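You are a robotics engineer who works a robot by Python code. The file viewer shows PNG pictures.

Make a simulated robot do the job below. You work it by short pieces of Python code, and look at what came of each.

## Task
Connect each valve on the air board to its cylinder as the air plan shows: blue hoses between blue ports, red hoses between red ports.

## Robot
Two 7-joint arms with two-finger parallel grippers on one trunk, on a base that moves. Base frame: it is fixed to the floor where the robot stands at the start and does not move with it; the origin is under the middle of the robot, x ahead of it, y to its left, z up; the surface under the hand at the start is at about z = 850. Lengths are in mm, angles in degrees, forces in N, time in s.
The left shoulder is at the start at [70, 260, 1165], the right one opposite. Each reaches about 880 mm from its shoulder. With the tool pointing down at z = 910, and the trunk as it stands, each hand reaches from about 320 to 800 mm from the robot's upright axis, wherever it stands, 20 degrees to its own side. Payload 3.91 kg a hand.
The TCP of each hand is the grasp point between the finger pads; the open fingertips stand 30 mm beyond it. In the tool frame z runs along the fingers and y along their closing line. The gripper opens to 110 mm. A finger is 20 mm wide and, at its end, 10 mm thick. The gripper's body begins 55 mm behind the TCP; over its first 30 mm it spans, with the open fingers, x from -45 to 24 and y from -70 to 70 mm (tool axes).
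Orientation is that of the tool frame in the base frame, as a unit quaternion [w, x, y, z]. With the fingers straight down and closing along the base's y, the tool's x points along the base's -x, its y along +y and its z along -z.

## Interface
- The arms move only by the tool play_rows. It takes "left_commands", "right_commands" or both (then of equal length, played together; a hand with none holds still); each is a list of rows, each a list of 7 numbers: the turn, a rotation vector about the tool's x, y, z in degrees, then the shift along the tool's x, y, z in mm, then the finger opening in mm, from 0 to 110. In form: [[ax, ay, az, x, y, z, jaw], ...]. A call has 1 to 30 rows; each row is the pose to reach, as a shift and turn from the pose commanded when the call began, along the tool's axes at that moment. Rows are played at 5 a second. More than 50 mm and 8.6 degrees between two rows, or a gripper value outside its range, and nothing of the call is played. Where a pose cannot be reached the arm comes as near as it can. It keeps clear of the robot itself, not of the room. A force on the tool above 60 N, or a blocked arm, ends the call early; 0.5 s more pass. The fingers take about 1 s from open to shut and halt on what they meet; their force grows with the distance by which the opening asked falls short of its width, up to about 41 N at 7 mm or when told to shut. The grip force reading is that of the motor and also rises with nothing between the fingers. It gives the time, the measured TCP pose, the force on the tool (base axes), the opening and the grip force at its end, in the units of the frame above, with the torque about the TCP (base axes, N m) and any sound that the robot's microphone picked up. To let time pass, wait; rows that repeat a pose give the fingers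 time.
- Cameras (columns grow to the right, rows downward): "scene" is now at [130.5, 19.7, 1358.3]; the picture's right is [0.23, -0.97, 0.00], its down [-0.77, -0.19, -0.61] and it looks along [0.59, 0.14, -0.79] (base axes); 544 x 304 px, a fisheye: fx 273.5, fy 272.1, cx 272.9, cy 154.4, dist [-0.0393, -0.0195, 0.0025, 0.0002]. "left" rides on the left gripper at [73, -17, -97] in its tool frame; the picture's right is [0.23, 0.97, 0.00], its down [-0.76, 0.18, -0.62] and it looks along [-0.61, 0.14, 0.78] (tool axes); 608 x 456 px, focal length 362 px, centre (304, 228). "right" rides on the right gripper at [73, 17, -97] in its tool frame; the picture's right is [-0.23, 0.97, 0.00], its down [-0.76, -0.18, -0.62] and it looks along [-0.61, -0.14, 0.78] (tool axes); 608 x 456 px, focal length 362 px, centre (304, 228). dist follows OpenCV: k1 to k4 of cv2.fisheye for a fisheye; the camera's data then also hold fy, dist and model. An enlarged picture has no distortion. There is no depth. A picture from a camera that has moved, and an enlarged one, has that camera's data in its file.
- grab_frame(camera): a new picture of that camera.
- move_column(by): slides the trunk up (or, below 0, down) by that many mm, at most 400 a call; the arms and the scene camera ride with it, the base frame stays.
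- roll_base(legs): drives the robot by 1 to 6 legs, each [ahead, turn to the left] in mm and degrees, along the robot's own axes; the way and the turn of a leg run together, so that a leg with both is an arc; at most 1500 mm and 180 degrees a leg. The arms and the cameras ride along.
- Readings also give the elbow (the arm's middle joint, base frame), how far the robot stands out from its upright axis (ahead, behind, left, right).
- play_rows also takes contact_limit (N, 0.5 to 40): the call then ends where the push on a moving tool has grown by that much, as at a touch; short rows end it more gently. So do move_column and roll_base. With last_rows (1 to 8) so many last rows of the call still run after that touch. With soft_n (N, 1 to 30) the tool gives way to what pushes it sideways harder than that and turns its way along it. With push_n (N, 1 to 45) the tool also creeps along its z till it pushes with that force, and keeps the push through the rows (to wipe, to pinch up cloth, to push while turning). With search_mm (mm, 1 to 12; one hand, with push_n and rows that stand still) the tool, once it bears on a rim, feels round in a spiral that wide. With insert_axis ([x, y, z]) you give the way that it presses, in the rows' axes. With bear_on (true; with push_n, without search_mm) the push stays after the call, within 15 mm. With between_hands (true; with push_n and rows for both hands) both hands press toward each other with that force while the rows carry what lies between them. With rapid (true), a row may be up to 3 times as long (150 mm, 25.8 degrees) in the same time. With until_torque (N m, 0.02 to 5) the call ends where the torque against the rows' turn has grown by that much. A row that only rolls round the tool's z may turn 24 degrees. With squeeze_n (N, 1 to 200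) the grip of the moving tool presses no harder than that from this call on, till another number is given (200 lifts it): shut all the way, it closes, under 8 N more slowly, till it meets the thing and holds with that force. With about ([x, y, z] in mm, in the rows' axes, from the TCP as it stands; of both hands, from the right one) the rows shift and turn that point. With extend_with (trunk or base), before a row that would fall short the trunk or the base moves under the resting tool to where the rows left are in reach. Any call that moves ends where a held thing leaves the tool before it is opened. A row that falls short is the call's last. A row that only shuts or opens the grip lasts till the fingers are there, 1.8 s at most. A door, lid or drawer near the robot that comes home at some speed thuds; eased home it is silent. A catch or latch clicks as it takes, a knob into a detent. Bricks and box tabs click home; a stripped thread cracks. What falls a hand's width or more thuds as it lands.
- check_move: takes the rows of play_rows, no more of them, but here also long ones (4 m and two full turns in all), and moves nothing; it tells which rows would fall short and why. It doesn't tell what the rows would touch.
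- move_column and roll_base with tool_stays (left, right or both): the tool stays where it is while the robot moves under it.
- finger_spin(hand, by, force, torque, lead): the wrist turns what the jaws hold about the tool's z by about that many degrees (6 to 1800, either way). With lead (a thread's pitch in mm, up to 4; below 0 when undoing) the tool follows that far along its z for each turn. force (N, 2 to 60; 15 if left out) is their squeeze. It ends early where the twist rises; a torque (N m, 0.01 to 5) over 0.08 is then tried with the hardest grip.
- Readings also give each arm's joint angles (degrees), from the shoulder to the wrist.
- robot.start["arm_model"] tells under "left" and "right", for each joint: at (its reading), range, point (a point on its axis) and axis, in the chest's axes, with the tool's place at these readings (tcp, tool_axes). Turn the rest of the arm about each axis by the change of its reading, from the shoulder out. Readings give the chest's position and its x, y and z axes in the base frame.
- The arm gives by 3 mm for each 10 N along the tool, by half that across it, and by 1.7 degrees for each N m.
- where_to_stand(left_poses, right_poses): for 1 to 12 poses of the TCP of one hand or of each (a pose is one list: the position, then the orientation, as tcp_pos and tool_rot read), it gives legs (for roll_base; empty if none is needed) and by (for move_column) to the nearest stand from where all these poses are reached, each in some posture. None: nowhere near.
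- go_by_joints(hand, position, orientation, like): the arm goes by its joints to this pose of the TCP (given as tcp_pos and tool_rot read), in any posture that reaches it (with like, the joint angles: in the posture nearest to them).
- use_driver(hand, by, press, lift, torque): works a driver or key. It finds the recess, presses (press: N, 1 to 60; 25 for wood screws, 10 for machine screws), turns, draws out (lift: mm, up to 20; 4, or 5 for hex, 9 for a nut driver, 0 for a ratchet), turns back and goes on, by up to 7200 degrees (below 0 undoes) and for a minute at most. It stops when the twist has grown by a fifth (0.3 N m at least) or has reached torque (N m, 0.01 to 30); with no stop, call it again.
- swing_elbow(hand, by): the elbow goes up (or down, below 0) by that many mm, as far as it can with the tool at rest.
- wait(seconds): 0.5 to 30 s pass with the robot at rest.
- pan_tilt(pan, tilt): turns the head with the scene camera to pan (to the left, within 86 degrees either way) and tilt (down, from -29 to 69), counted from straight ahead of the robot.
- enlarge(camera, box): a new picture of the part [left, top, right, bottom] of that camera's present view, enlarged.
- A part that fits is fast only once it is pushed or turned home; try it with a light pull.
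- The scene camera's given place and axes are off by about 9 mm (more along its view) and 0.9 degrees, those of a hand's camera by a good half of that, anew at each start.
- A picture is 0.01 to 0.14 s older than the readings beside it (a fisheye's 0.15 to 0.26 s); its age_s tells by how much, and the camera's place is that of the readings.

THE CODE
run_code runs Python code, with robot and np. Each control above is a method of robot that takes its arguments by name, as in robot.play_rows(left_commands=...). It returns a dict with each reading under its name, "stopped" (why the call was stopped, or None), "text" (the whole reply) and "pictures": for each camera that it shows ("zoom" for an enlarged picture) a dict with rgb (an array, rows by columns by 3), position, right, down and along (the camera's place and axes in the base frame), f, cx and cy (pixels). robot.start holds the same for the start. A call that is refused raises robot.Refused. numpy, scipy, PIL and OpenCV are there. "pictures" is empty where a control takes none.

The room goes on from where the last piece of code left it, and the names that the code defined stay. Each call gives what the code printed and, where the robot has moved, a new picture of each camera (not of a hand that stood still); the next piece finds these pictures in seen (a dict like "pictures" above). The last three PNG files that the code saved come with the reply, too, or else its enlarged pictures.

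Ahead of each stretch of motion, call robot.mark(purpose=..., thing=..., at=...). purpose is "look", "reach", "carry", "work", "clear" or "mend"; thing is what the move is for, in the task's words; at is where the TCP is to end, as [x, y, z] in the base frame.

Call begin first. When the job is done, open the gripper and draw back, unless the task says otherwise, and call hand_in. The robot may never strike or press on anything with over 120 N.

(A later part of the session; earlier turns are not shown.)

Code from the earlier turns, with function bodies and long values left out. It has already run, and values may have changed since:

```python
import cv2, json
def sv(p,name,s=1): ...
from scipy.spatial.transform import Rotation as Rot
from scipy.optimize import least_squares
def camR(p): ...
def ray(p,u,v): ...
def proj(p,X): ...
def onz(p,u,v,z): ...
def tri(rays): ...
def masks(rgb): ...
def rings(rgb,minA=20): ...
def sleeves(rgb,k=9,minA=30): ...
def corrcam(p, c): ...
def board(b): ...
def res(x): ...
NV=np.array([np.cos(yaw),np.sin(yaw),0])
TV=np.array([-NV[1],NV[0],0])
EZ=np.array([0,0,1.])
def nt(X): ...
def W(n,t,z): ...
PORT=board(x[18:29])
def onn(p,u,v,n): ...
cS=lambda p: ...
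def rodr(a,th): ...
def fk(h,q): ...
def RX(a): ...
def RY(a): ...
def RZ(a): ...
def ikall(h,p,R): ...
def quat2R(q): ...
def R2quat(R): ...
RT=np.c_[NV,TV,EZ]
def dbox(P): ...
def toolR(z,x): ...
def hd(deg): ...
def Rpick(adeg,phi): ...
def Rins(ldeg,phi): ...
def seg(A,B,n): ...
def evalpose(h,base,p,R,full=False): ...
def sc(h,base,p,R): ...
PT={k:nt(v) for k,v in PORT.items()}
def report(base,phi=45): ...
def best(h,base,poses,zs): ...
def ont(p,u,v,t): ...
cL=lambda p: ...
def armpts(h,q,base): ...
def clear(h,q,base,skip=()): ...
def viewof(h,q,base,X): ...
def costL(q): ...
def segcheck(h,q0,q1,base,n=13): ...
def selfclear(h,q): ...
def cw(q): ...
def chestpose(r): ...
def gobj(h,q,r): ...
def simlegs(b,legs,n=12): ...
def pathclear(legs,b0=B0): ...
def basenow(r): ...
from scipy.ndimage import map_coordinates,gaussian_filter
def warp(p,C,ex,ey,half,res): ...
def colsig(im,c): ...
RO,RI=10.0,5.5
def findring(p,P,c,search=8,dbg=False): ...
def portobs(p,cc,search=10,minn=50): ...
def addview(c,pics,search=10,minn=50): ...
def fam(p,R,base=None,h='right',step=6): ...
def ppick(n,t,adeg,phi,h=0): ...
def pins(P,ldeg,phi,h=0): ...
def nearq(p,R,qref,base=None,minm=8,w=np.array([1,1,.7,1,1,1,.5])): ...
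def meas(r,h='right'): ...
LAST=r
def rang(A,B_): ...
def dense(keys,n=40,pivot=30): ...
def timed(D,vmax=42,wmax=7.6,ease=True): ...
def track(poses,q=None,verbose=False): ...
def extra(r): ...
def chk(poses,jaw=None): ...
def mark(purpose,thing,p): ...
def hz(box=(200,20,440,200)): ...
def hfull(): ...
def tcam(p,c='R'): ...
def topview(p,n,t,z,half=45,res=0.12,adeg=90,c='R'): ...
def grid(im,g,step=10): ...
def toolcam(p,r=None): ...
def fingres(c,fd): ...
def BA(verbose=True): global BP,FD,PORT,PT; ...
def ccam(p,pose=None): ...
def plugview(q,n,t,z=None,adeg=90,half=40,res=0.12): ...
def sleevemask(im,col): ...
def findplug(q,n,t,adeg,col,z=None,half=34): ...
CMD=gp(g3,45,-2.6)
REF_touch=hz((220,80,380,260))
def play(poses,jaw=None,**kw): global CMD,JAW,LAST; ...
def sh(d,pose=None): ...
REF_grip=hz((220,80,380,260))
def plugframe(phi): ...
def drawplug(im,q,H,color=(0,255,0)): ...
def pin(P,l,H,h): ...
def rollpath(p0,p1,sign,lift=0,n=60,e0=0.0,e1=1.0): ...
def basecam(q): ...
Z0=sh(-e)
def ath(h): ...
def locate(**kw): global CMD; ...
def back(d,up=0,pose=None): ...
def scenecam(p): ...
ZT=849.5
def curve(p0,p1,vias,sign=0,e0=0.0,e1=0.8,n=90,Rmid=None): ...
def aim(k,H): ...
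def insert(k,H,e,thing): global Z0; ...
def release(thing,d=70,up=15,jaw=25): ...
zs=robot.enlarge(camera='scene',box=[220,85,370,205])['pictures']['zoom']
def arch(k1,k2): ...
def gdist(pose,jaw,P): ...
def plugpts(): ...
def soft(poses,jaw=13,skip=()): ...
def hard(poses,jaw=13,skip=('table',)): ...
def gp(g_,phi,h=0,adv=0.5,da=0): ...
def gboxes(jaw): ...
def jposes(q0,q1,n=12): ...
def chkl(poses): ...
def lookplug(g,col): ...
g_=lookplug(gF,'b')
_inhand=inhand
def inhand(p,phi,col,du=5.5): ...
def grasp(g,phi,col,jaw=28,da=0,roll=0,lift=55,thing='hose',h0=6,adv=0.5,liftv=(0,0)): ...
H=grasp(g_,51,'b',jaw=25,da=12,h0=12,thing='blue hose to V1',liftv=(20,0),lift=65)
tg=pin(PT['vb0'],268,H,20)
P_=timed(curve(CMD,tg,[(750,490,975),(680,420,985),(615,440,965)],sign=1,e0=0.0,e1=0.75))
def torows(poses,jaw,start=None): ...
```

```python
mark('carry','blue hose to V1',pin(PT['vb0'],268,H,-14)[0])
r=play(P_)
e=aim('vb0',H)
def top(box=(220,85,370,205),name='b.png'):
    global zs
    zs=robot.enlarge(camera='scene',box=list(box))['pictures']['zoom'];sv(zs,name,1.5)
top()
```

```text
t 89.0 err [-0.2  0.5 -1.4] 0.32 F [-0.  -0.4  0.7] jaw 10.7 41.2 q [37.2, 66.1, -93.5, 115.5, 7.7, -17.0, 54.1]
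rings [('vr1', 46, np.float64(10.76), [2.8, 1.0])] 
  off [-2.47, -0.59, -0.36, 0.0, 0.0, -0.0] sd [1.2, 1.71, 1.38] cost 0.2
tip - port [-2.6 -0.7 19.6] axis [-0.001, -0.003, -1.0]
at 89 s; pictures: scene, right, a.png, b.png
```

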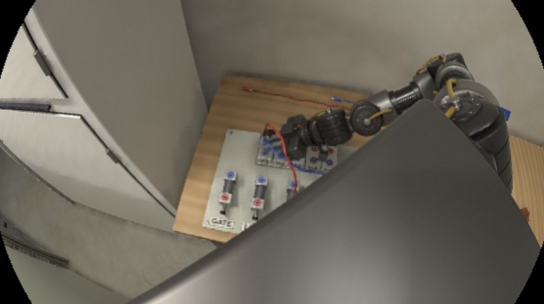

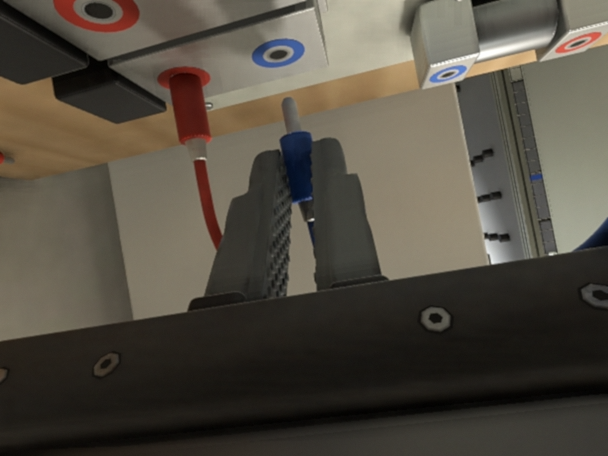

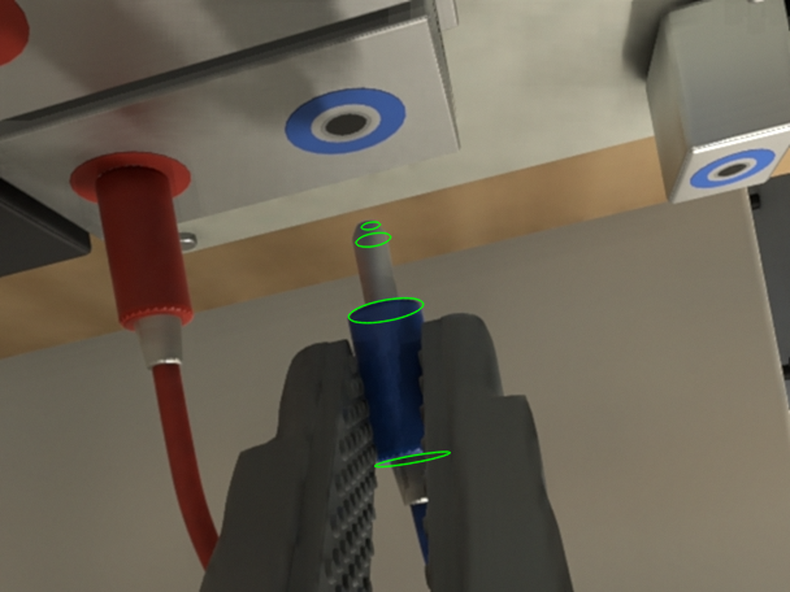

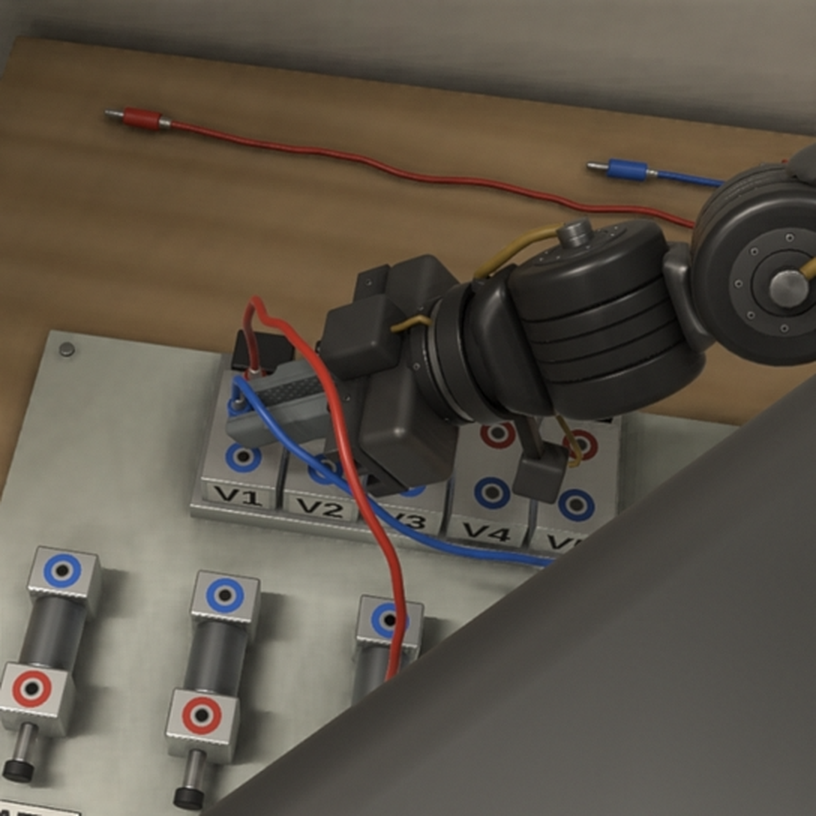

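```python
def findring(p,P,c,search=8,dbg=False):
    uv=proj(p,P)[0];H_,Wd=p['rgb'].shape[:2]
    if ((P-p['position'])@p['along'])<30 or not(0<uv[0]<Wd and 0<uv[1]<H_): return None
    res=0.25;im,g=warp(p,P,NV,TV,search+15,res);s=np.clip(colsig(im,c),0,0.45).astype(np.float32)
    k=np.arange(-13,13.01,res);rr=np.hypot(*np.meshgrid(k,k));T=((rr>RI)&(rr<10.3)).astype(np.float32);T-=T.mean()
    M=cv2.matchTemplate(s,T,cv2.TM_CCOEFF_NORMED);j,i=np.unravel_index(M.argmax(),M.shape)
    if dbg: print('match',M.max());sv(im,'dbg.png',3)
    if M.max()<0.35: return None
    c0=np.array([g[0]+(i+52)*res,g[0]+(j+52)*res]); s=gaussian_filter(colsig(im,c),1)
    for it in range(2):
        pts=[]
        for a in np.radians(np.arange(0,360,5)):
            u=np.array([np.cos(a),np.sin(a)]);rs_=np.arange(7.8,13.2,0.1);q=(c0+rs_[:,None]*u-g[0])/res
            v=map_coordinates(s,[q[:,1],q[:,0]],order=1);lum=map_coordinates(im.sum(-1).astype(float),[q[-1:,1],q[-1:,0]],order=1)[0]
            if v[:4].mean()>0.17 and abs(v[-4:].mean())<0.2 and v[:4].mean()-v[-4:].mean()>0.17 and lum>10:
                th=(v[:4].mean()+v[-4:].mean())/2;k_=np.argmax(v<th)
                if k_>0: pts.append(c0+u*(rs_[k_-1]+0.1*(v[k_-1]-th)/(v[k_-1]-v[k_])))
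        if len(pts)<30: return None
        pts=np.array(pts);f=least_squares(lambda x:np.linalg.norm(pts-x[:2],axis=1)-x[2],np.r_[c0,10.4],loss='cauchy',f_scale=0.25);c0=f.x[:2]
    return dict(X=P+c0[0]*NV+c0[1]*TV,d=c0,r=f.x[2],n=int((np.abs(f.fun)<0.55).sum()),q=M.max())
def _locate(keys=None,minn=40,verbose=True,search=10):
    m=meas(LAST);pose=(CMD[0],m[1]);pf=hfull();zooms=[]
    for k in (keys or PT):
        q=ccam(pf,pose)
        if (PT[k]-q['position'])@q['along']<40: continue
        u,v=proj(q,PT[k])[0]
        if not(8<u<600 and 2<v<300): continue
        s_=max(34,362*30/np.linalg.norm(PT[k]-q['position']));u=np.clip(u,s_,608-s_);v=np.clip(v,s_*.75,456-s_*.75)
        zooms.append((k,hz((u-s_,v-s_*.75,u+s_,v+s_*.75))))
    x=np.zeros(6);mk=lambda x:(pose[0]+x[:3],Rot.from_rotvec(np.radians(x[3:])).as_matrix()@pose[1])
    for it in range(2):
        ob=[]
        for k,z in zooms:
            qz=basecam(ccam(z,mk(x)));f=findring(qz,PORT[k],k[1],search if it==0 else 5)
            if f and f['n']>=minn and 9.3<f['r']<11.4: ob.append((k,z,proj(qz,f['X'])[0],f))
        if not ob: print('no rings');return None
        def res(x): return np.concatenate([x[:3]/[4,4,1.5],x[3:]/0.12]+[(proj(ccam(z,mk(x)),PT[k])[0]-uv)/(z['f']/362*(0.12 if f['n']>62 else 0.3)) for k,z,uv,f in ob])
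        s=least_squares(res,x,loss='soft_l1');x=s.x
    sd=np.sqrt(np.diag(np.linalg.inv(s.jac.T@s.jac)))
    if verbose: print('rings',[(k,f['n'],float(round(f['r'],1))) for k,z,uv,f in ob],'\n  off',np.round(x,2).tolist(),'sd',np.round(sd[:3],2).tolist(),'cost',round(s.cost,1))
    return mk(x)
e=aim('vb0',H)
```

```text
rings [('cr0', 65, 10.5), ('cb0', 67, 10.5), ('vb0', 72, 10.5), ('vr0', 57, 10.5), ('vr1', 43, 10.4)] 
  off [-0.72, 1.89, -2.35, -0.01, 0.03, 0.03] sd [0.11, 0.16, 0.12] cost 1.1
tip - port [-0.9  1.7 17.6] axis [-0.001, -0.004, -1.0]
at 89 s; pictures: a.png
```

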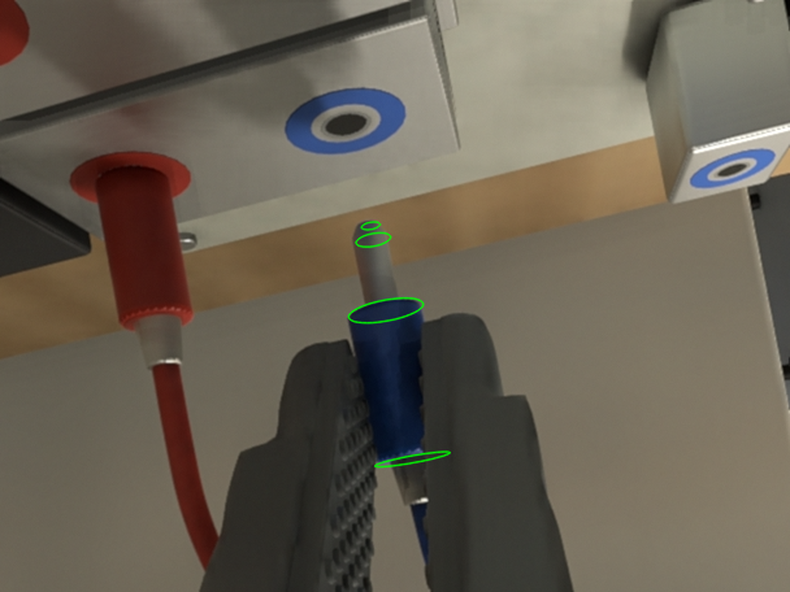

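```python
def insert(k,H,e,thing):
    global Z0
    Z0=sh(-e);mark('work',thing,ath(-14)[0])
    r=play([ath(h) for h in [h for h in (15,8) if h<e[2]-3]+[4]])
    ps=locate(verbose=False)
    if ps:
        e2=ps[0]+ps[1]@H['tip']-PT[k];print('at mouth',e2)
        if np.linalg.norm(e2-[0,0,4])<5: Z0=sh(-e2)
    r=play([ath(h) for h in (2.5,0.5,-1.5,-3.5,-6)],contact_limit=7)
    F=RT.T@np.array(r['right_wrist_force'])
    if r['stopped'] or F[2]>7.5: print('RESISTS at',CMD[0][2]-Z0[0][2]);sv(drawplug((zz:=hz((200,60,400,260)))['rgb'].copy(),toolcam(zz),H),'a.png',1.2);return False
    r=play([ath(h) for h in (-8.5,-11,-13.5,-15.5,-17.5,-19,-20.5)],contact_limit=20)
    snap='snap' in r['text']; hm=meas(r)[0][2]-Z0[0][2]
    if not snap: print('NO SNAP, h',round(hm,1));sv(drawplug((zz:=hz((200,60,400,260)))['rgb'].copy(),toolcam(zz),H),'a.png',1.2);return False
    return pulltest(k,H)
def pulltest(k,H):
    r=play([ath(-15.5),ath(-12),ath(-11.6),ath(-11.6)]);F=RT.T@np.array(r['right_wrist_force'])
    ps=locate(verbose=False,search=12)
    if ps: print('pull',round(F[2],1),'tip - port',ps[0]+ps[1]@H['tip']-PT[k])
    zz=hz((200,60,400,260));sv(drawplug(zz['rgb'].copy(),toolcam(zz),H),'a.png',1.2)
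    return F[2]<-2.5
ok=insert('vb0',H,e,'blue hose into V1');print(ok)
```

```text
t 89.7 err [-0.4  0.3 -1.3] 0.21 F [-0.3  0.1  0.3] jaw 10.7 40.9 q [35.6, 65.3, -93.6, 113.4, 9.5, -15.9, 53.3]
at mouth [ 0.1 -0.9  5.6]
t 91.2 err [ 0.  -0.6 -0.9] 0.17 F [-1.4 -0.5  3.3] jaw 10.7 40.7 q [34.8, 64.1, -93.6, 111.3, 10.2, -14.7, 52.9]
t 92.8 err [-0.4 -0.9  5.6] 0.66 F [-0.4 -3.5 13.4] jaw 10.7 40.8 q [33.6, 63.1, -93.6, 109.4, 11.7, -13.6, 52.1]
   > heard: snap
t 93.7 err [-1.   0.9 -3.1] 0.43 F [-1.1 -0.6 -4.6] jaw 10.7 41.0 q [34.1, 63.3, -93.4, 110.2, 10.3, -14.8, 52.6]
pull -4.6 tip - port [ -0.3  -0.4 -14.6]
True
at 94 s; pictures: scene, right, a.png
```

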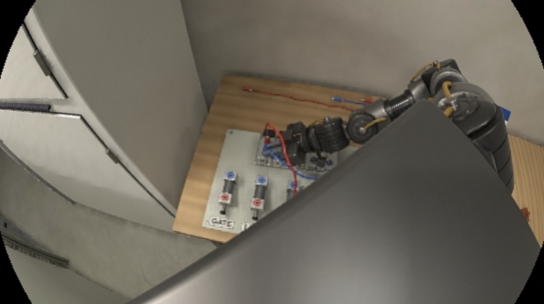

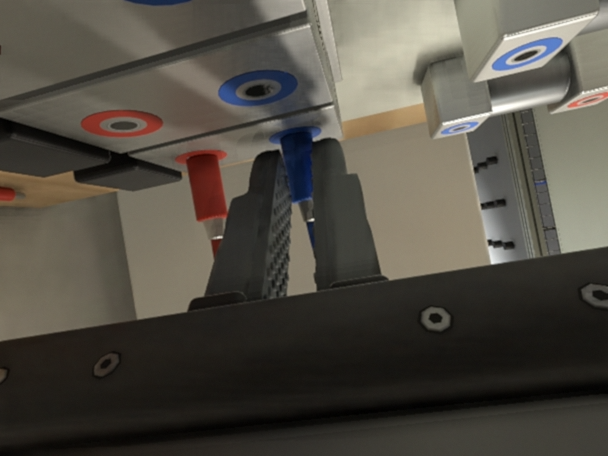

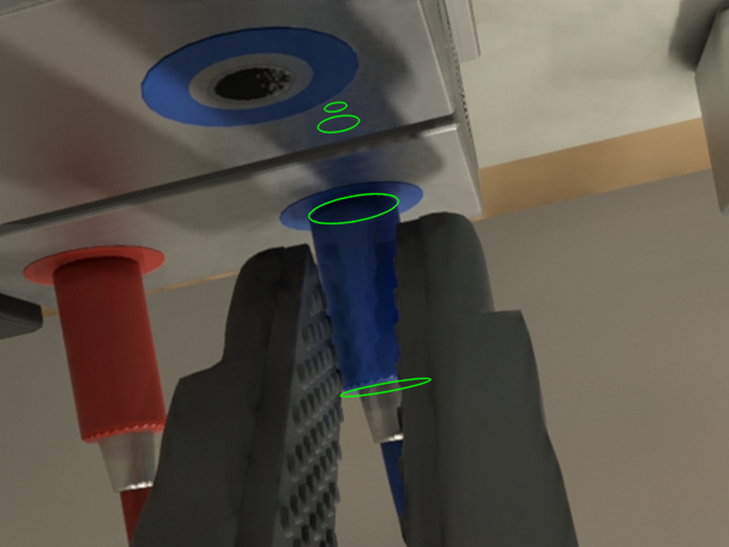

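```python
HALF=['vb0']
def letgo(thing,to,vias=(),sign=0,e0=0.15,e1=1.0,jaw=25,jaw2=34,d=45,purpose='reach',nxt='',go=True,Rmid=None):
    p1=back(d,0,ath(-14.2))
    D=dense([ath(-14.2),p1],20)[:-1]+curve(p1,to,[p1[0]+30*p1[1][:,2]-25*p1[1][:,2]]+list(vias),sign,e0,e1,Rmid=Rmid)
    P=timed(D);print(len(P),chkl(P));soft(P[3:],jaw);hard(P[3:],jaw)
    if not go: return P
    mark('clear',thing,p1[0])
    r=play([ath(-14.2),ath(-14.2)],[jaw-1,jaw-1])
    r=play(P[:3],jaw)
    mark(purpose,nxt,to[0]);J=np.r_[[jaw]*3,np.linspace(jaw,jaw2,max(len(P)-6,1))][:len(P)-3]
    return play(P[3:],J)
tg=ppick(680,165,-85,45,90)
P_=letgo('blue hose in V1',tg,[(640,330,1000)],go=False)
```

```text
16 every row is in reach
arches {} plugs (85, 'fing', 0)
hard (69, 'fing', 'valve', 0)
at 94 s; pictures: scene
```

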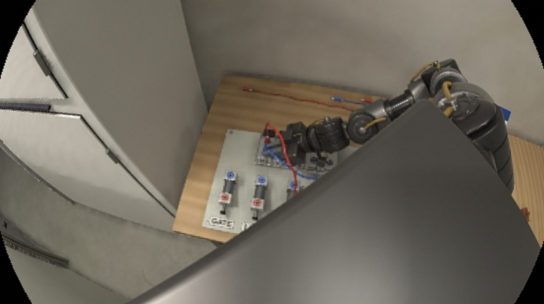

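```python
def release(thing,d=65,up=8,jaw=25):
    b=back(d,up,ath(-14.2));mark('clear',thing,b[0])
    r=play([ath(-14.2)],jaw-1)
    return play(timed(dense([CMD,back(25),b]),vmax=28),jaw)
r=release('blue hose in V1')
P_=timed(curve(CMD,tg,[(635,330,1000)],e0=0,e1=1));print(chkl(P_));soft(P_,34)
mark('reach','other plug of the blue hose',tg[0])
r=play(P_,np.linspace(25,34,len(P_)))
```

```text
t 94.4 err [-1.1  0.1 -0.7] 0.22 F [ 0.  -0.3  0.3] jaw 23.8 0.1 q [33.9, 63.2, -93.3, 109.9, 10.7, -14.2, 52.6]
t 95.6 err [-0.8 -1.9 -0. ] 0.22 F [-0.4  0.2 -0.6] jaw 24.6 0.1 q [32.6, 74.1, -93.0, 120.1, 11.3, -13.3, 51.4]
every row is in reach
arches {} plugs (59, 'fing', 0)
t 99.5 err [-0.5 -0.2 -1.7] 0.33 F [-0.7  0.2  0.2] jaw 33.6 0.0 q [77.4, 48.7, -135.1, 104.0, -84.3, -14.2, 104.0]
at 99 s; pictures: scene, right
```

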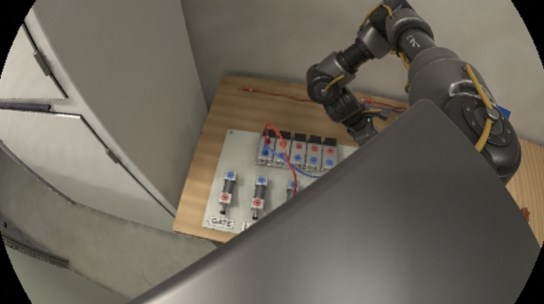

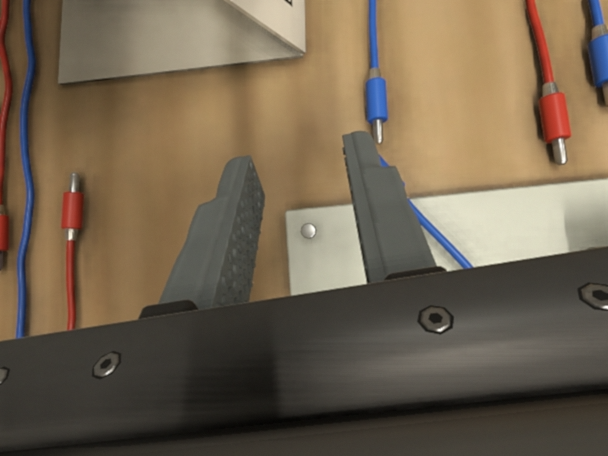

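```python
zz=hz((320,70,480,280));sv(zz,'a.png',1.6)
q=ccam(hfull(),(CMD[0],meas(LAST)[1]))
for uv in ((470,267),(412,205),(382,160),(377,100),(345,135),(350,200)): print(uv,onz(q,*uv,ZT+6.5))
```

```text
(470, 267) [599.  210.2 856. ]
(412, 205) [627.7 170.3 856. ]
(382, 160) [642.6 140.1 856. ]
(377, 100) [641.8 100.6 856. ]
(345, 135) [664.  120.8 856. ]
(350, 200) [664.7 163.2 856. ]
at 99 s; pictures: a.png
```

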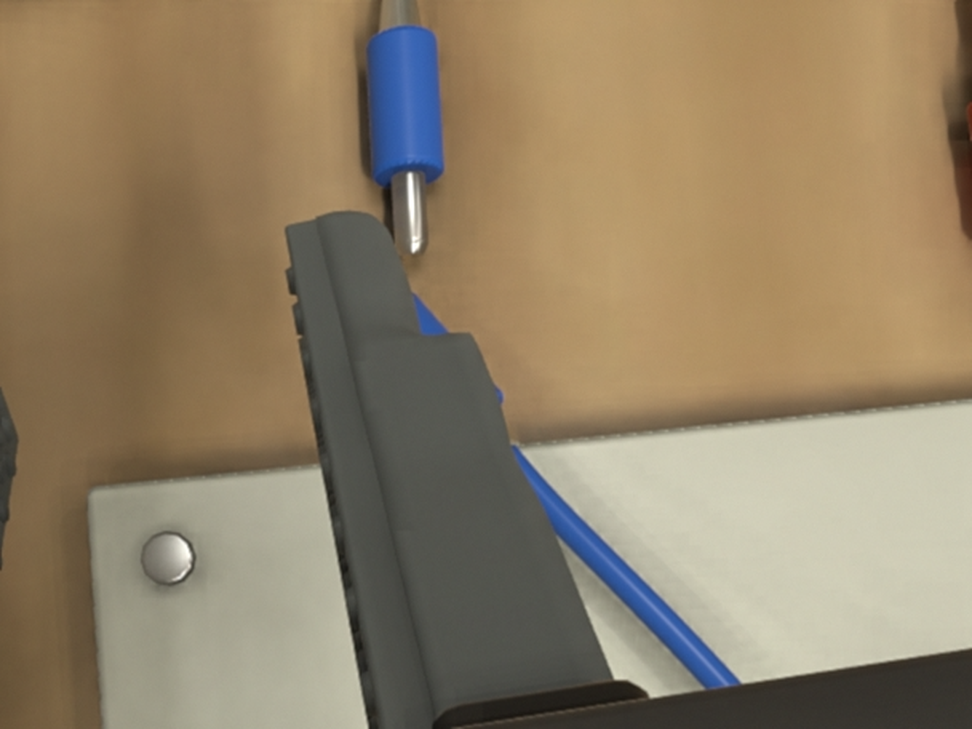

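```python
g0=(644,149,-58.)
tg=gp(g0,49,32,da=-12)
P_=timed(dense([CMD,tg]),vmax=25);print(chkl(P_+[gp(g0,49,0,da=-12)]));hard([gp(g0,49,0,da=-12)],24,skip=('table','board'))
mark('reach','other plug of the blue hose',gp(g0,49,0,da=-12)[0])
r=play(P_,36)
g_=lookplug(g0,'b')
q=ccam(hz((200,60,420,290)),(CMD[0],meas(LAST)[1]));im,g=plugview(q,645,150,adeg=-90,half=45);sv(grid(im,g),'a.png')
```

```text
every row is in reach
hard (18, 'body', 'cyl', 0)
t 100.9 err [-1.1 -0.1 -1.7] 0.14 F [ 0.8 -0.8 -0.3] jaw 35.9 0.0 q [67.2, 45.3, -139.2, 108.5, -76.9, -32.4, 103.8]
plug [644.9 148.9 -59.9] size 13.24 27.64 fill 0.91
at 101 s; pictures: scene, right, plug.png, a.png
```

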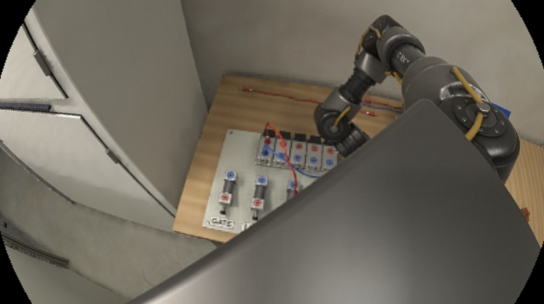

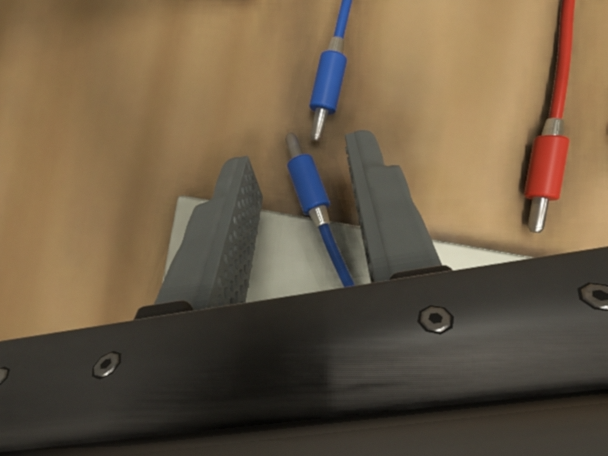

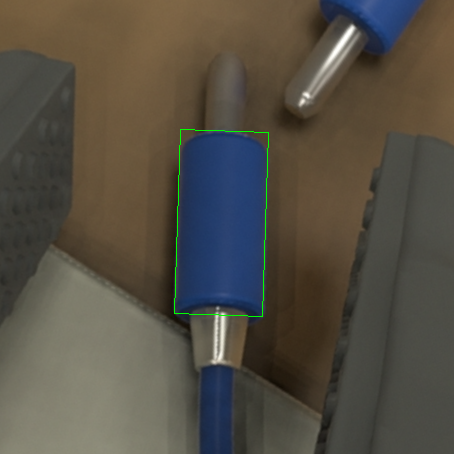

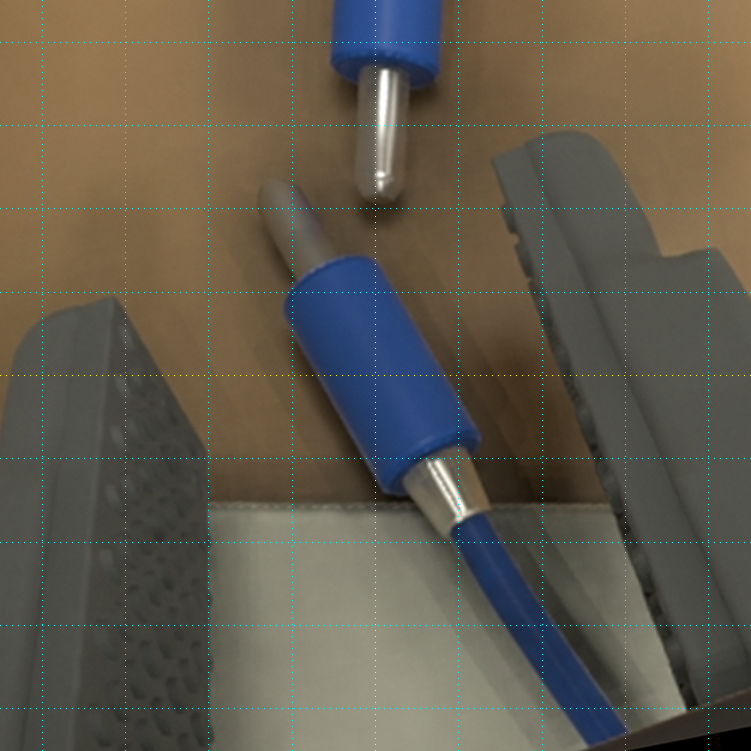

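```python
zp1=hz((258,122,360,242));PP=(CMD[0],meas(LAST)[1])
def axisview(q,C,a,u,half=34,res=0.06):
    return warp(q,np.array(C,float),np.cross(a,u),-np.array(a),half,res)
im1,g=axisview(ccam(zp1,PP),[644.9,148.9,ZT+6.5],hd(-59.5),EZ)
a_,u_=plugframe(45);C_=np.array([0,0,30.]);C_=C_+u_*((np.array([-10,0,30.])-C_)@u_+5.5)
im2,g=axisview(toolcam(REF_touch),C_,a_,u_);im3,g=axisview(toolcam(REF_grip),C_,a_,u_)
c=slice(330,800);sv(np.hstack([grid(im1,g,5)[:,c],grid(im2,g,5)[:,c],grid(im3,g,5)[:,c]]),'a.png')
cam=ccam(zp1,PP)['position'];d=np.array([644.9,148.9,ZT+6.5])-cam;print(d,np.degrees(np.arcsin(d@hd(-59.5)/np.linalg.norm(d))))
d=C_-toolcam(REF_touch)['position'];print(np.degrees(np.arcsin(d@a_/np.linalg.norm(d))))
```

```text
[  28.3  -22.8 -170.1] 11.26900209783374
16.508024688861706
at 101 s; pictures: a.png
```

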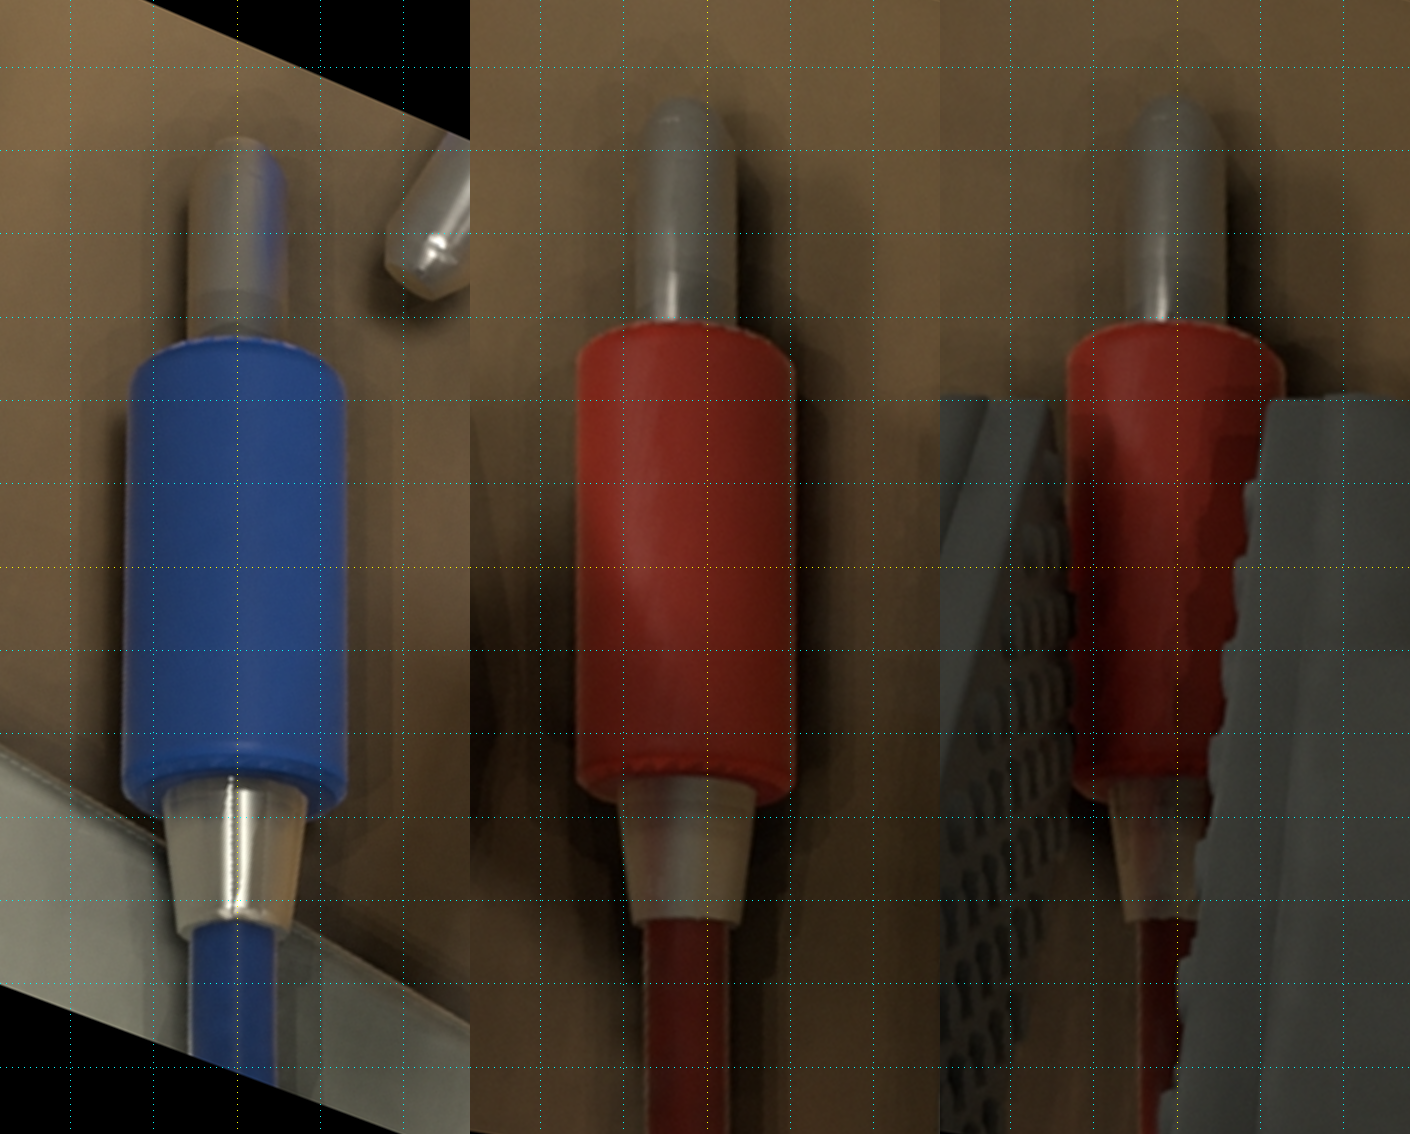

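```python
FU=np.array([1.3,6.1,4.2,2.5])
def featproj(cam,s0,pitch,u0,FS):
    """cam=(s,u) of the camera; returns where the features fall on the plane u=0"""
    c,s=np.cos(np.radians(pitch)),np.sin(np.radians(pitch));S=s0+(FS+13)*c+FU*s;U=u0-(FS+13)*s+FU*c
    return cam[0]+(S-cam[0])*cam[1]/(cam[1]-U)
def px2s(v): return 34-np.array(v)*0.06
d=toolcam(REF_touch)['position']-C_;camr=(d@a_,d@u_);obs=px2s([97,320,777,918])
f=least_squares(lambda x:np.r_[featproj(camr,x[0],0,0,np.array([x[1],-0.3,x[2],x[3]]))-obs],[0,15,-26,-34]);FS=np.array([f.x[1],-0.3,f.x[2],f.x[3]]);print(f.x)
d=cam-np.array([644.9,148.9,ZT+6.5]);camb=(d@hd(-59.5),d[2]);obs=px2s([137,336,776,920])
def fitp(camb,obs,w=None):
    def res(x):
        r=list((featproj(camb,*x,FS)-obs)/0.08)+[(x[2]-2)/4]
        if w is not None:
            for s_,wi in w: r.append((13.05*camb[1]/(camb[1]-(x[2]-(s_+13)*np.sin(np.radians(x[1]))))-wi)/0.12)
        return r
    f=least_squares(res,[0,5,2]);return f.x,np.sqrt(np.diag(np.linalg.inv(f.jac.T@f.jac))),f.fun
print(fitp(camb,obs));print(fitp(camb,obs,[(-3,213*.06),(-25,225*.06)]))
```

```text
[ -0.4  14.9 -26.1 -34.1]
(array([-1.6, 10.4,  2.9]), array([0.2, 0.7, 0.9]), array([-0. ,  0. , -0.1,  0.1,  0.2]))
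(array([-1.5, 10. ,  2.3]), array([0.2, 0.5, 0.7]), array([ 0.1, -0.5, -0.1,  0.5,  0.1,  2.6, -0.9]))
at 101 s; pictures: none, as the robot has not moved
```

```python
def inhand(p,phi,col,du=5.5,man=None,show=True):
    a,u=plugframe(phi);ey=np.array([0,1.,0]);C=np.array([0,0,30.]);C=C+u*((np.array([-10,0,30.])-C)@u+du)
    q=toolcam(p);im,g=warp(q,C,ey,-a,34,0.06);i0=len(g)//2
    f=cv2.GaussianBlur(im,(0,0),1.5).astype(float)+3
    sg=(f[...,0]-f[...,1])/(f[...,0]+f[...,1]) if col=='r' else (f[...,2]-f[...,0])/(f[...,2]+f[...,0])
    pr=sg[:,i0-28:i0-6].mean(1);d=np.gradient(gaussian_filter(pr,2))
    j2=200+np.argmax(d[200:470]);j3=j2+380+np.argmin(d[j2+380:j2+520]);j4=j3+110+np.argmax(d[j3+110:j3+175])
    gr=np.linalg.norm(np.gradient(gaussian_filter((f/f.sum(-1,keepdims=True)*np.array([500,500,500])+f*0.5)[:,i0-14:i0+10].mean(1),(2.5,0)),axis=0),axis=1)
    lo=max(j2-265,3);j1=lo+np.argmax(gr[lo:j2-165])
    J=man or [j1,j2,j3,j4]
    m=sg>(0.28 if col=='r' else 0.14);edge=[]
    for j in (J[1]+60,J[2]-25):
        row=m[j-6:j+6].mean(0)>0.5;k=i0-30
        while row[k] and k>0:k-=1
        edge.append(g[k])
    dc=q['position']-C;x,sd,fun=fitp2((dc@a,dc@u),-g[J])
    c,s=np.cos(np.radians(x[1])),np.sin(np.radians(x[1]));a2=c*a-s*u;u2=c*u+s*a;cen=C+x[0]*a+x[2]*u
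    H=dict(phi=phi-x[1],a=a2,u=u2,face=cen+13*a2,tip=cen+28*a2,col=col,fit=x)
    im=im.copy()
    for j in J: im[j,i0-130:i0-60]=(0,255,0);im[j,i0+60:i0+130]=(0,255,0)
    im[::8,i0]=(255,255,0);H['im']=cv2.resize(im[:1000,i0-235:i0+235],None,fx=.6,fy=.6,interpolation=cv2.INTER_AREA)
    print('feat',[int(j) for j in J],'s0,pitch,u0',np.round(x,2).tolist(),'res',np.round(fun,1).tolist(),'left edge',np.round(edge,2).tolist(),'tip dev',round((H['tip']-C)@u,2));return H
def fitp2(cam,obs):
    f=least_squares(lambda x:np.r_[(featproj(cam,*x,FS)-obs)/0.08,x[2]/2.0],[0,0,0.]);return f.x,None,f.fun
H_=inhand(REF_grip,45,'r')
def hplug(): return hz((252,88,362,242))
gF2=(644.9-1.5*np.cos(np.radians(59.5)),148.9+1.5*np.sin(np.radians(59.5)),-59.5)
P=lambda h:gp(gF2,52,h,adv=1.0,da=-15)
r=play(timed(dense([CMD,P(20),P(11)]),vmax=18),23)
r=play([P(h) for h in (9,7.5,6,4.5,3.3)],contact_limit=2.5);print(CMD[0][2]-P(0)[0][2])
sv(hz((220,80,380,260)),'a.png')
```

```text
feat [95, 323, 776, 920] s0,pitch,u0 [-0.22, -1.02, -0.58] res [-0.4, 1.0, -1.8, 1.2, -0.3] left edge [-6.58, -6.28] tip dev -0.08
t 102.0 err [-0.1 -0.  -1.6] 0.19 F [ 0.1 -0.2 -0.9] jaw 22.8 0.0 q [65.1, 48.2, -135.7, 104.1, -72.0, -31.1, 98.7]
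t 103.3 err [-0.3  0.2 -0.8] 0.19 F [-0.1 -0.3  0.7] jaw 22.8 0.1 q [64.0, 47.7, -135.6, 102.6, -70.9, -31.1, 97.8]
3.2999999999999545
at 103 s; pictures: scene, right, a.png
```

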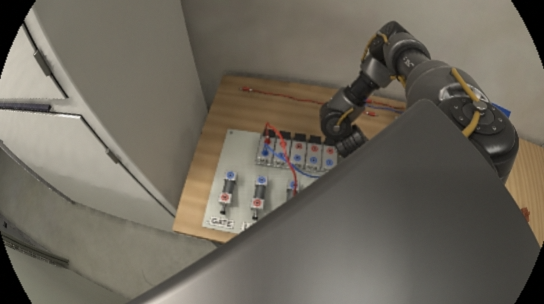

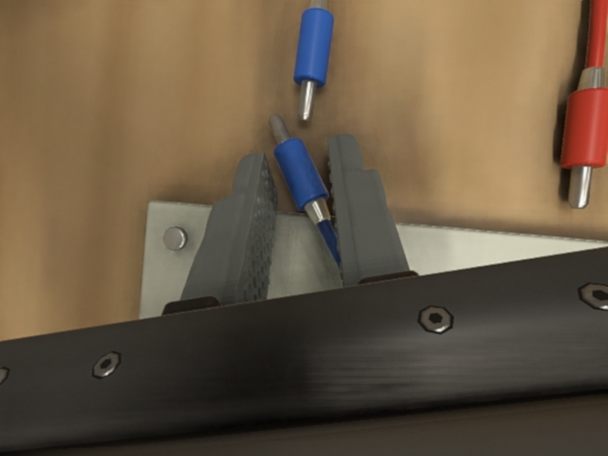

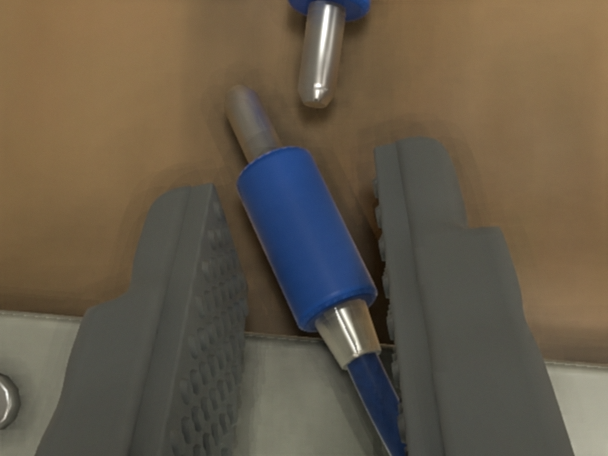

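```python
r=play([CMD],0)
mark('carry','blue hose to CLAMP',CMD[0]+[0,15,55])
r=play(timed(dense([CMD,sh([0,0,12]),sh([0,15,55])]),vmax=28))
zh_=hplug();H=inhand(zh_,52,'b')
def showH(z,H): 
    a=drawplug(z['rgb'].copy(),toolcam(z),H);sv(np.hstack([H['im'],cv2.resize(a,(800,600))]),'a.png')
showH(zh_,H);print(H['phi'],H['tip'])
```

```text
t 103.9 err [-0.2  0.2 -1.1] 0.19 F [ 0.5 -0.2 -1. ] jaw 10.8 41.1 q [64.0, 47.7, -135.5, 102.5, -70.9, -31.1, 97.7]
t 105.1 err [ 0.4 -0.1 -0.4] 0.19 F [-0.2  0.3 -0.9] jaw 10.8 41.2 q [71.1, 50.0, -134.5, 112.9, -80.1, -29.0, 104.9]
feat [120, 320, 753, 902] s0,pitch,u0 [0.15, 9.98, 0.5] res [-0.6, 1.4, -2.8, 2.0, 0.3] left edge [-6.4, -7.12] tip dev -4.35
42.02032745570043 [18.8  0.  51. ]
at 105 s; pictures: scene, right, a.png
```

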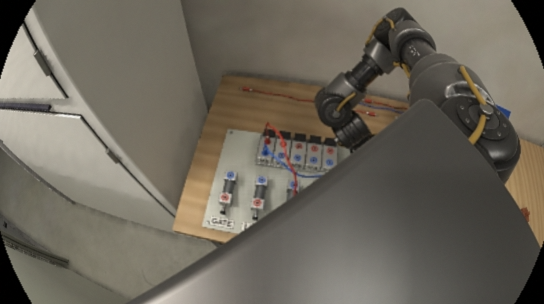

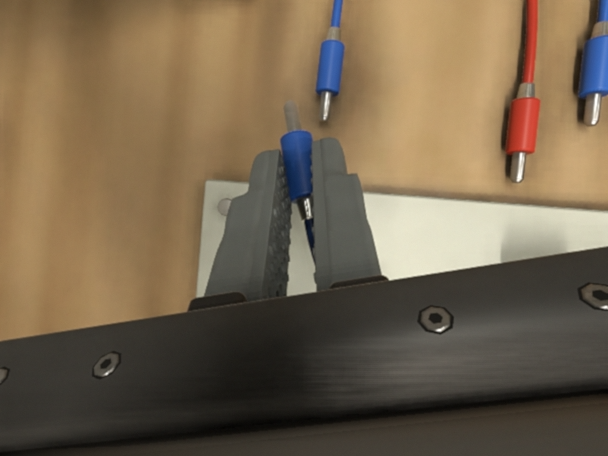

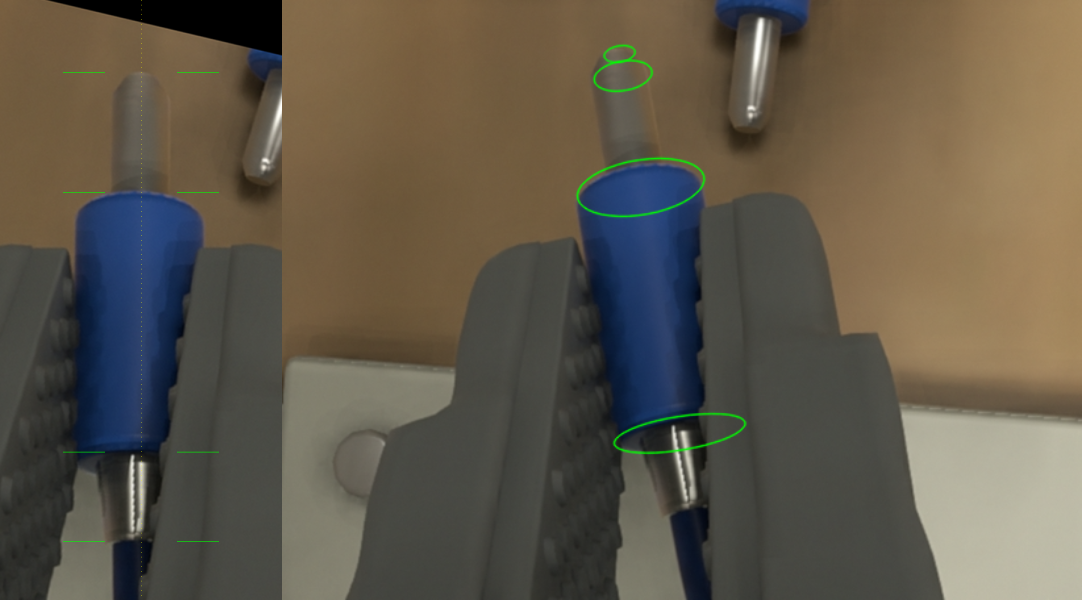

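```python
tg=pin(PT['cb2'],272,H,18)
P_=timed(curve(CMD,tg,[(600,260,975),(540,360,965)],e0=0,e1=0.85));print(len(P_),c:=chkl(P_+[sh([0,0,-36],tg)]));soft(P_);hard(P_)
if c.startswith('every'):
    mark('carry','blue hose to CLAMP',sh([0,0,-32],tg)[0])
    r=play(P_);e=aim('cb2',H);top()
```

```text
13 every row is in reach
arches {} plugs (55, 'fing', 12)
hard (39, 'fing', 'cyl', 12)
t 108.1 err [ 0.8  1.  -0.8] 0.15 F [ 0.  -1.  -0.3] jaw 10.7 41.1 q [46.1, 71.1, -122.1, 128.2, 20.7, -25.1, 43.3]
rings [('cr0', 72, 10.5), ('vb0', 58, 10.5), ('vr0', 49, 10.5), ('cr1', 72, 10.5), ('vb1', 72, 10.5), ('vr1', 72, 10.5), ('cb2', 72, 10.4), ('vb2', 72, 10.5), ('vr2', 42, 10.6)] 
  off [0.26, 2.35, -1.1, -0.11, 0.13, 0.13] sd [0.07, 0.07, 0.07] cost 2.0
tip - port [ 0.   2.2 16.8] axis [-0.003, -0.003, -1.0]
at 108 s; pictures: scene, right, a.png, b.png
```

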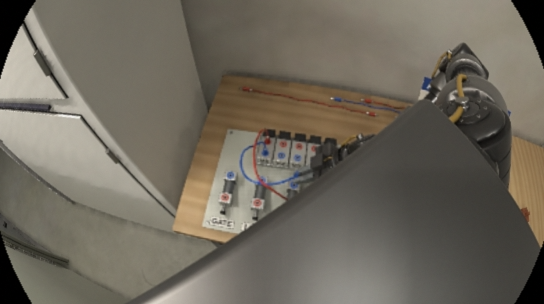

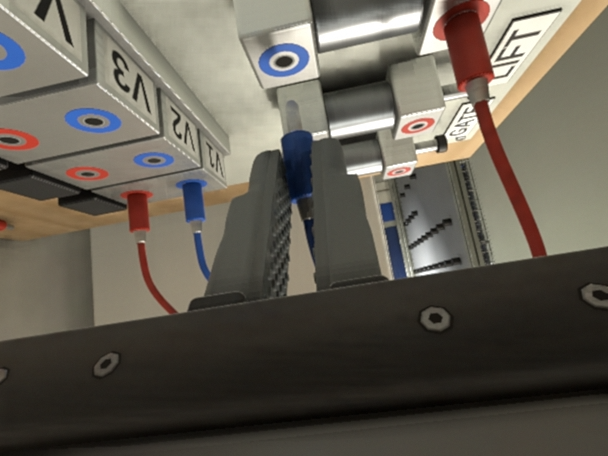

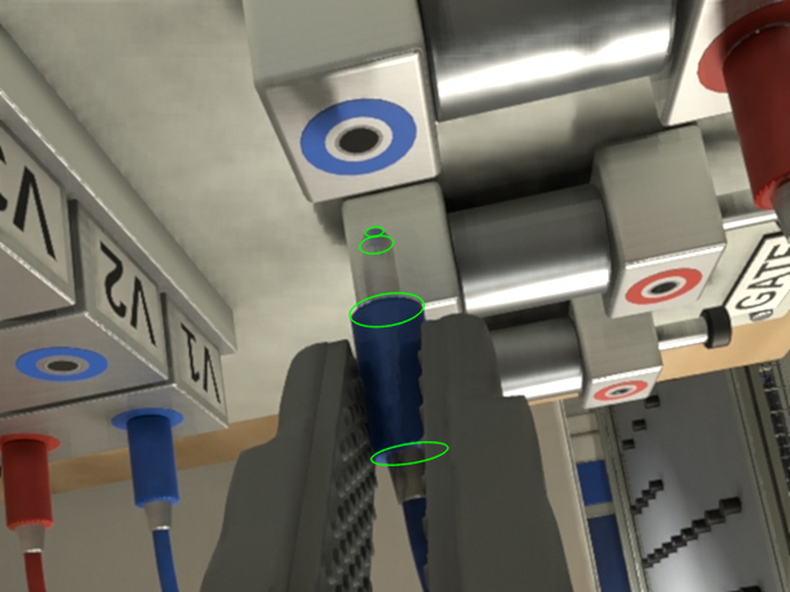

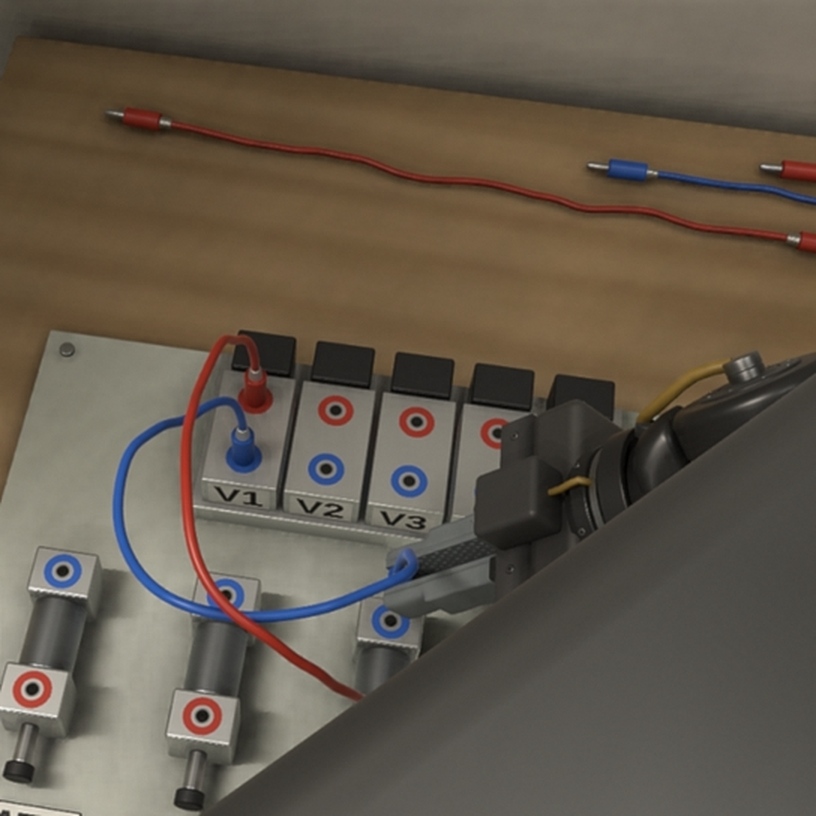

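```python
ok=insert('cb2',H,e,'blue hose into CLAMP');print(ok)
if ok:
    r=release('blue hose in CLAMP');top()
```

```text
t 108.7 err [ 0.8  0.  -0.6] 0.29 F [-0.8  0.  -0.3] jaw 10.7 40.8 q [44.4, 70.0, -122.1, 126.0, 22.2, -23.9, 42.7]
at mouth [-0.3 -1.7  4.4]
t 110.2 err [ 0.4 -0.  -0. ] 0.32 F [-0.2 -1.1  4.6] jaw 10.7 41.0 q [43.3, 68.8, -121.8, 124.1, 23.2, -23.1, 42.8]
t 111.9 err [ 1.2 -0.1  3.8] 0.59 F [ 0.6 -1.6 16.5] jaw 10.7 41.2 q [41.9, 67.6, -121.5, 122.1, 24.5, -22.0, 42.6]
   > heard: snap
t 112.8 err [-0.5 -0.2 -4.3] 0.68 F [-1.9 -0.  -9.8] jaw 10.7 41.2 q [42.5, 67.8, -121.3, 122.7, 22.9, -23.0, 43.3]
pull -9.8 tip - port [ -0.1  -0.  -15.3]
True
t 113.6 err [-1.3  0.  -0.3] 0.53 F [ 0.5 -0.6 -0.1] jaw 23.6 0.0 q [41.6, 67.7, -121.2, 122.8, 24.7, -23.1, 42.2]
t 114.9 err [1.6 0.7 0.1] 0.48 F [-0.1 -0.7  0.1] jaw 24.8 0.1 q [43.0, 80.1, -121.1, 132.1, 20.9, -20.3, 39.1]
at 115 s; pictures: scene, right, a.png, b.png
```

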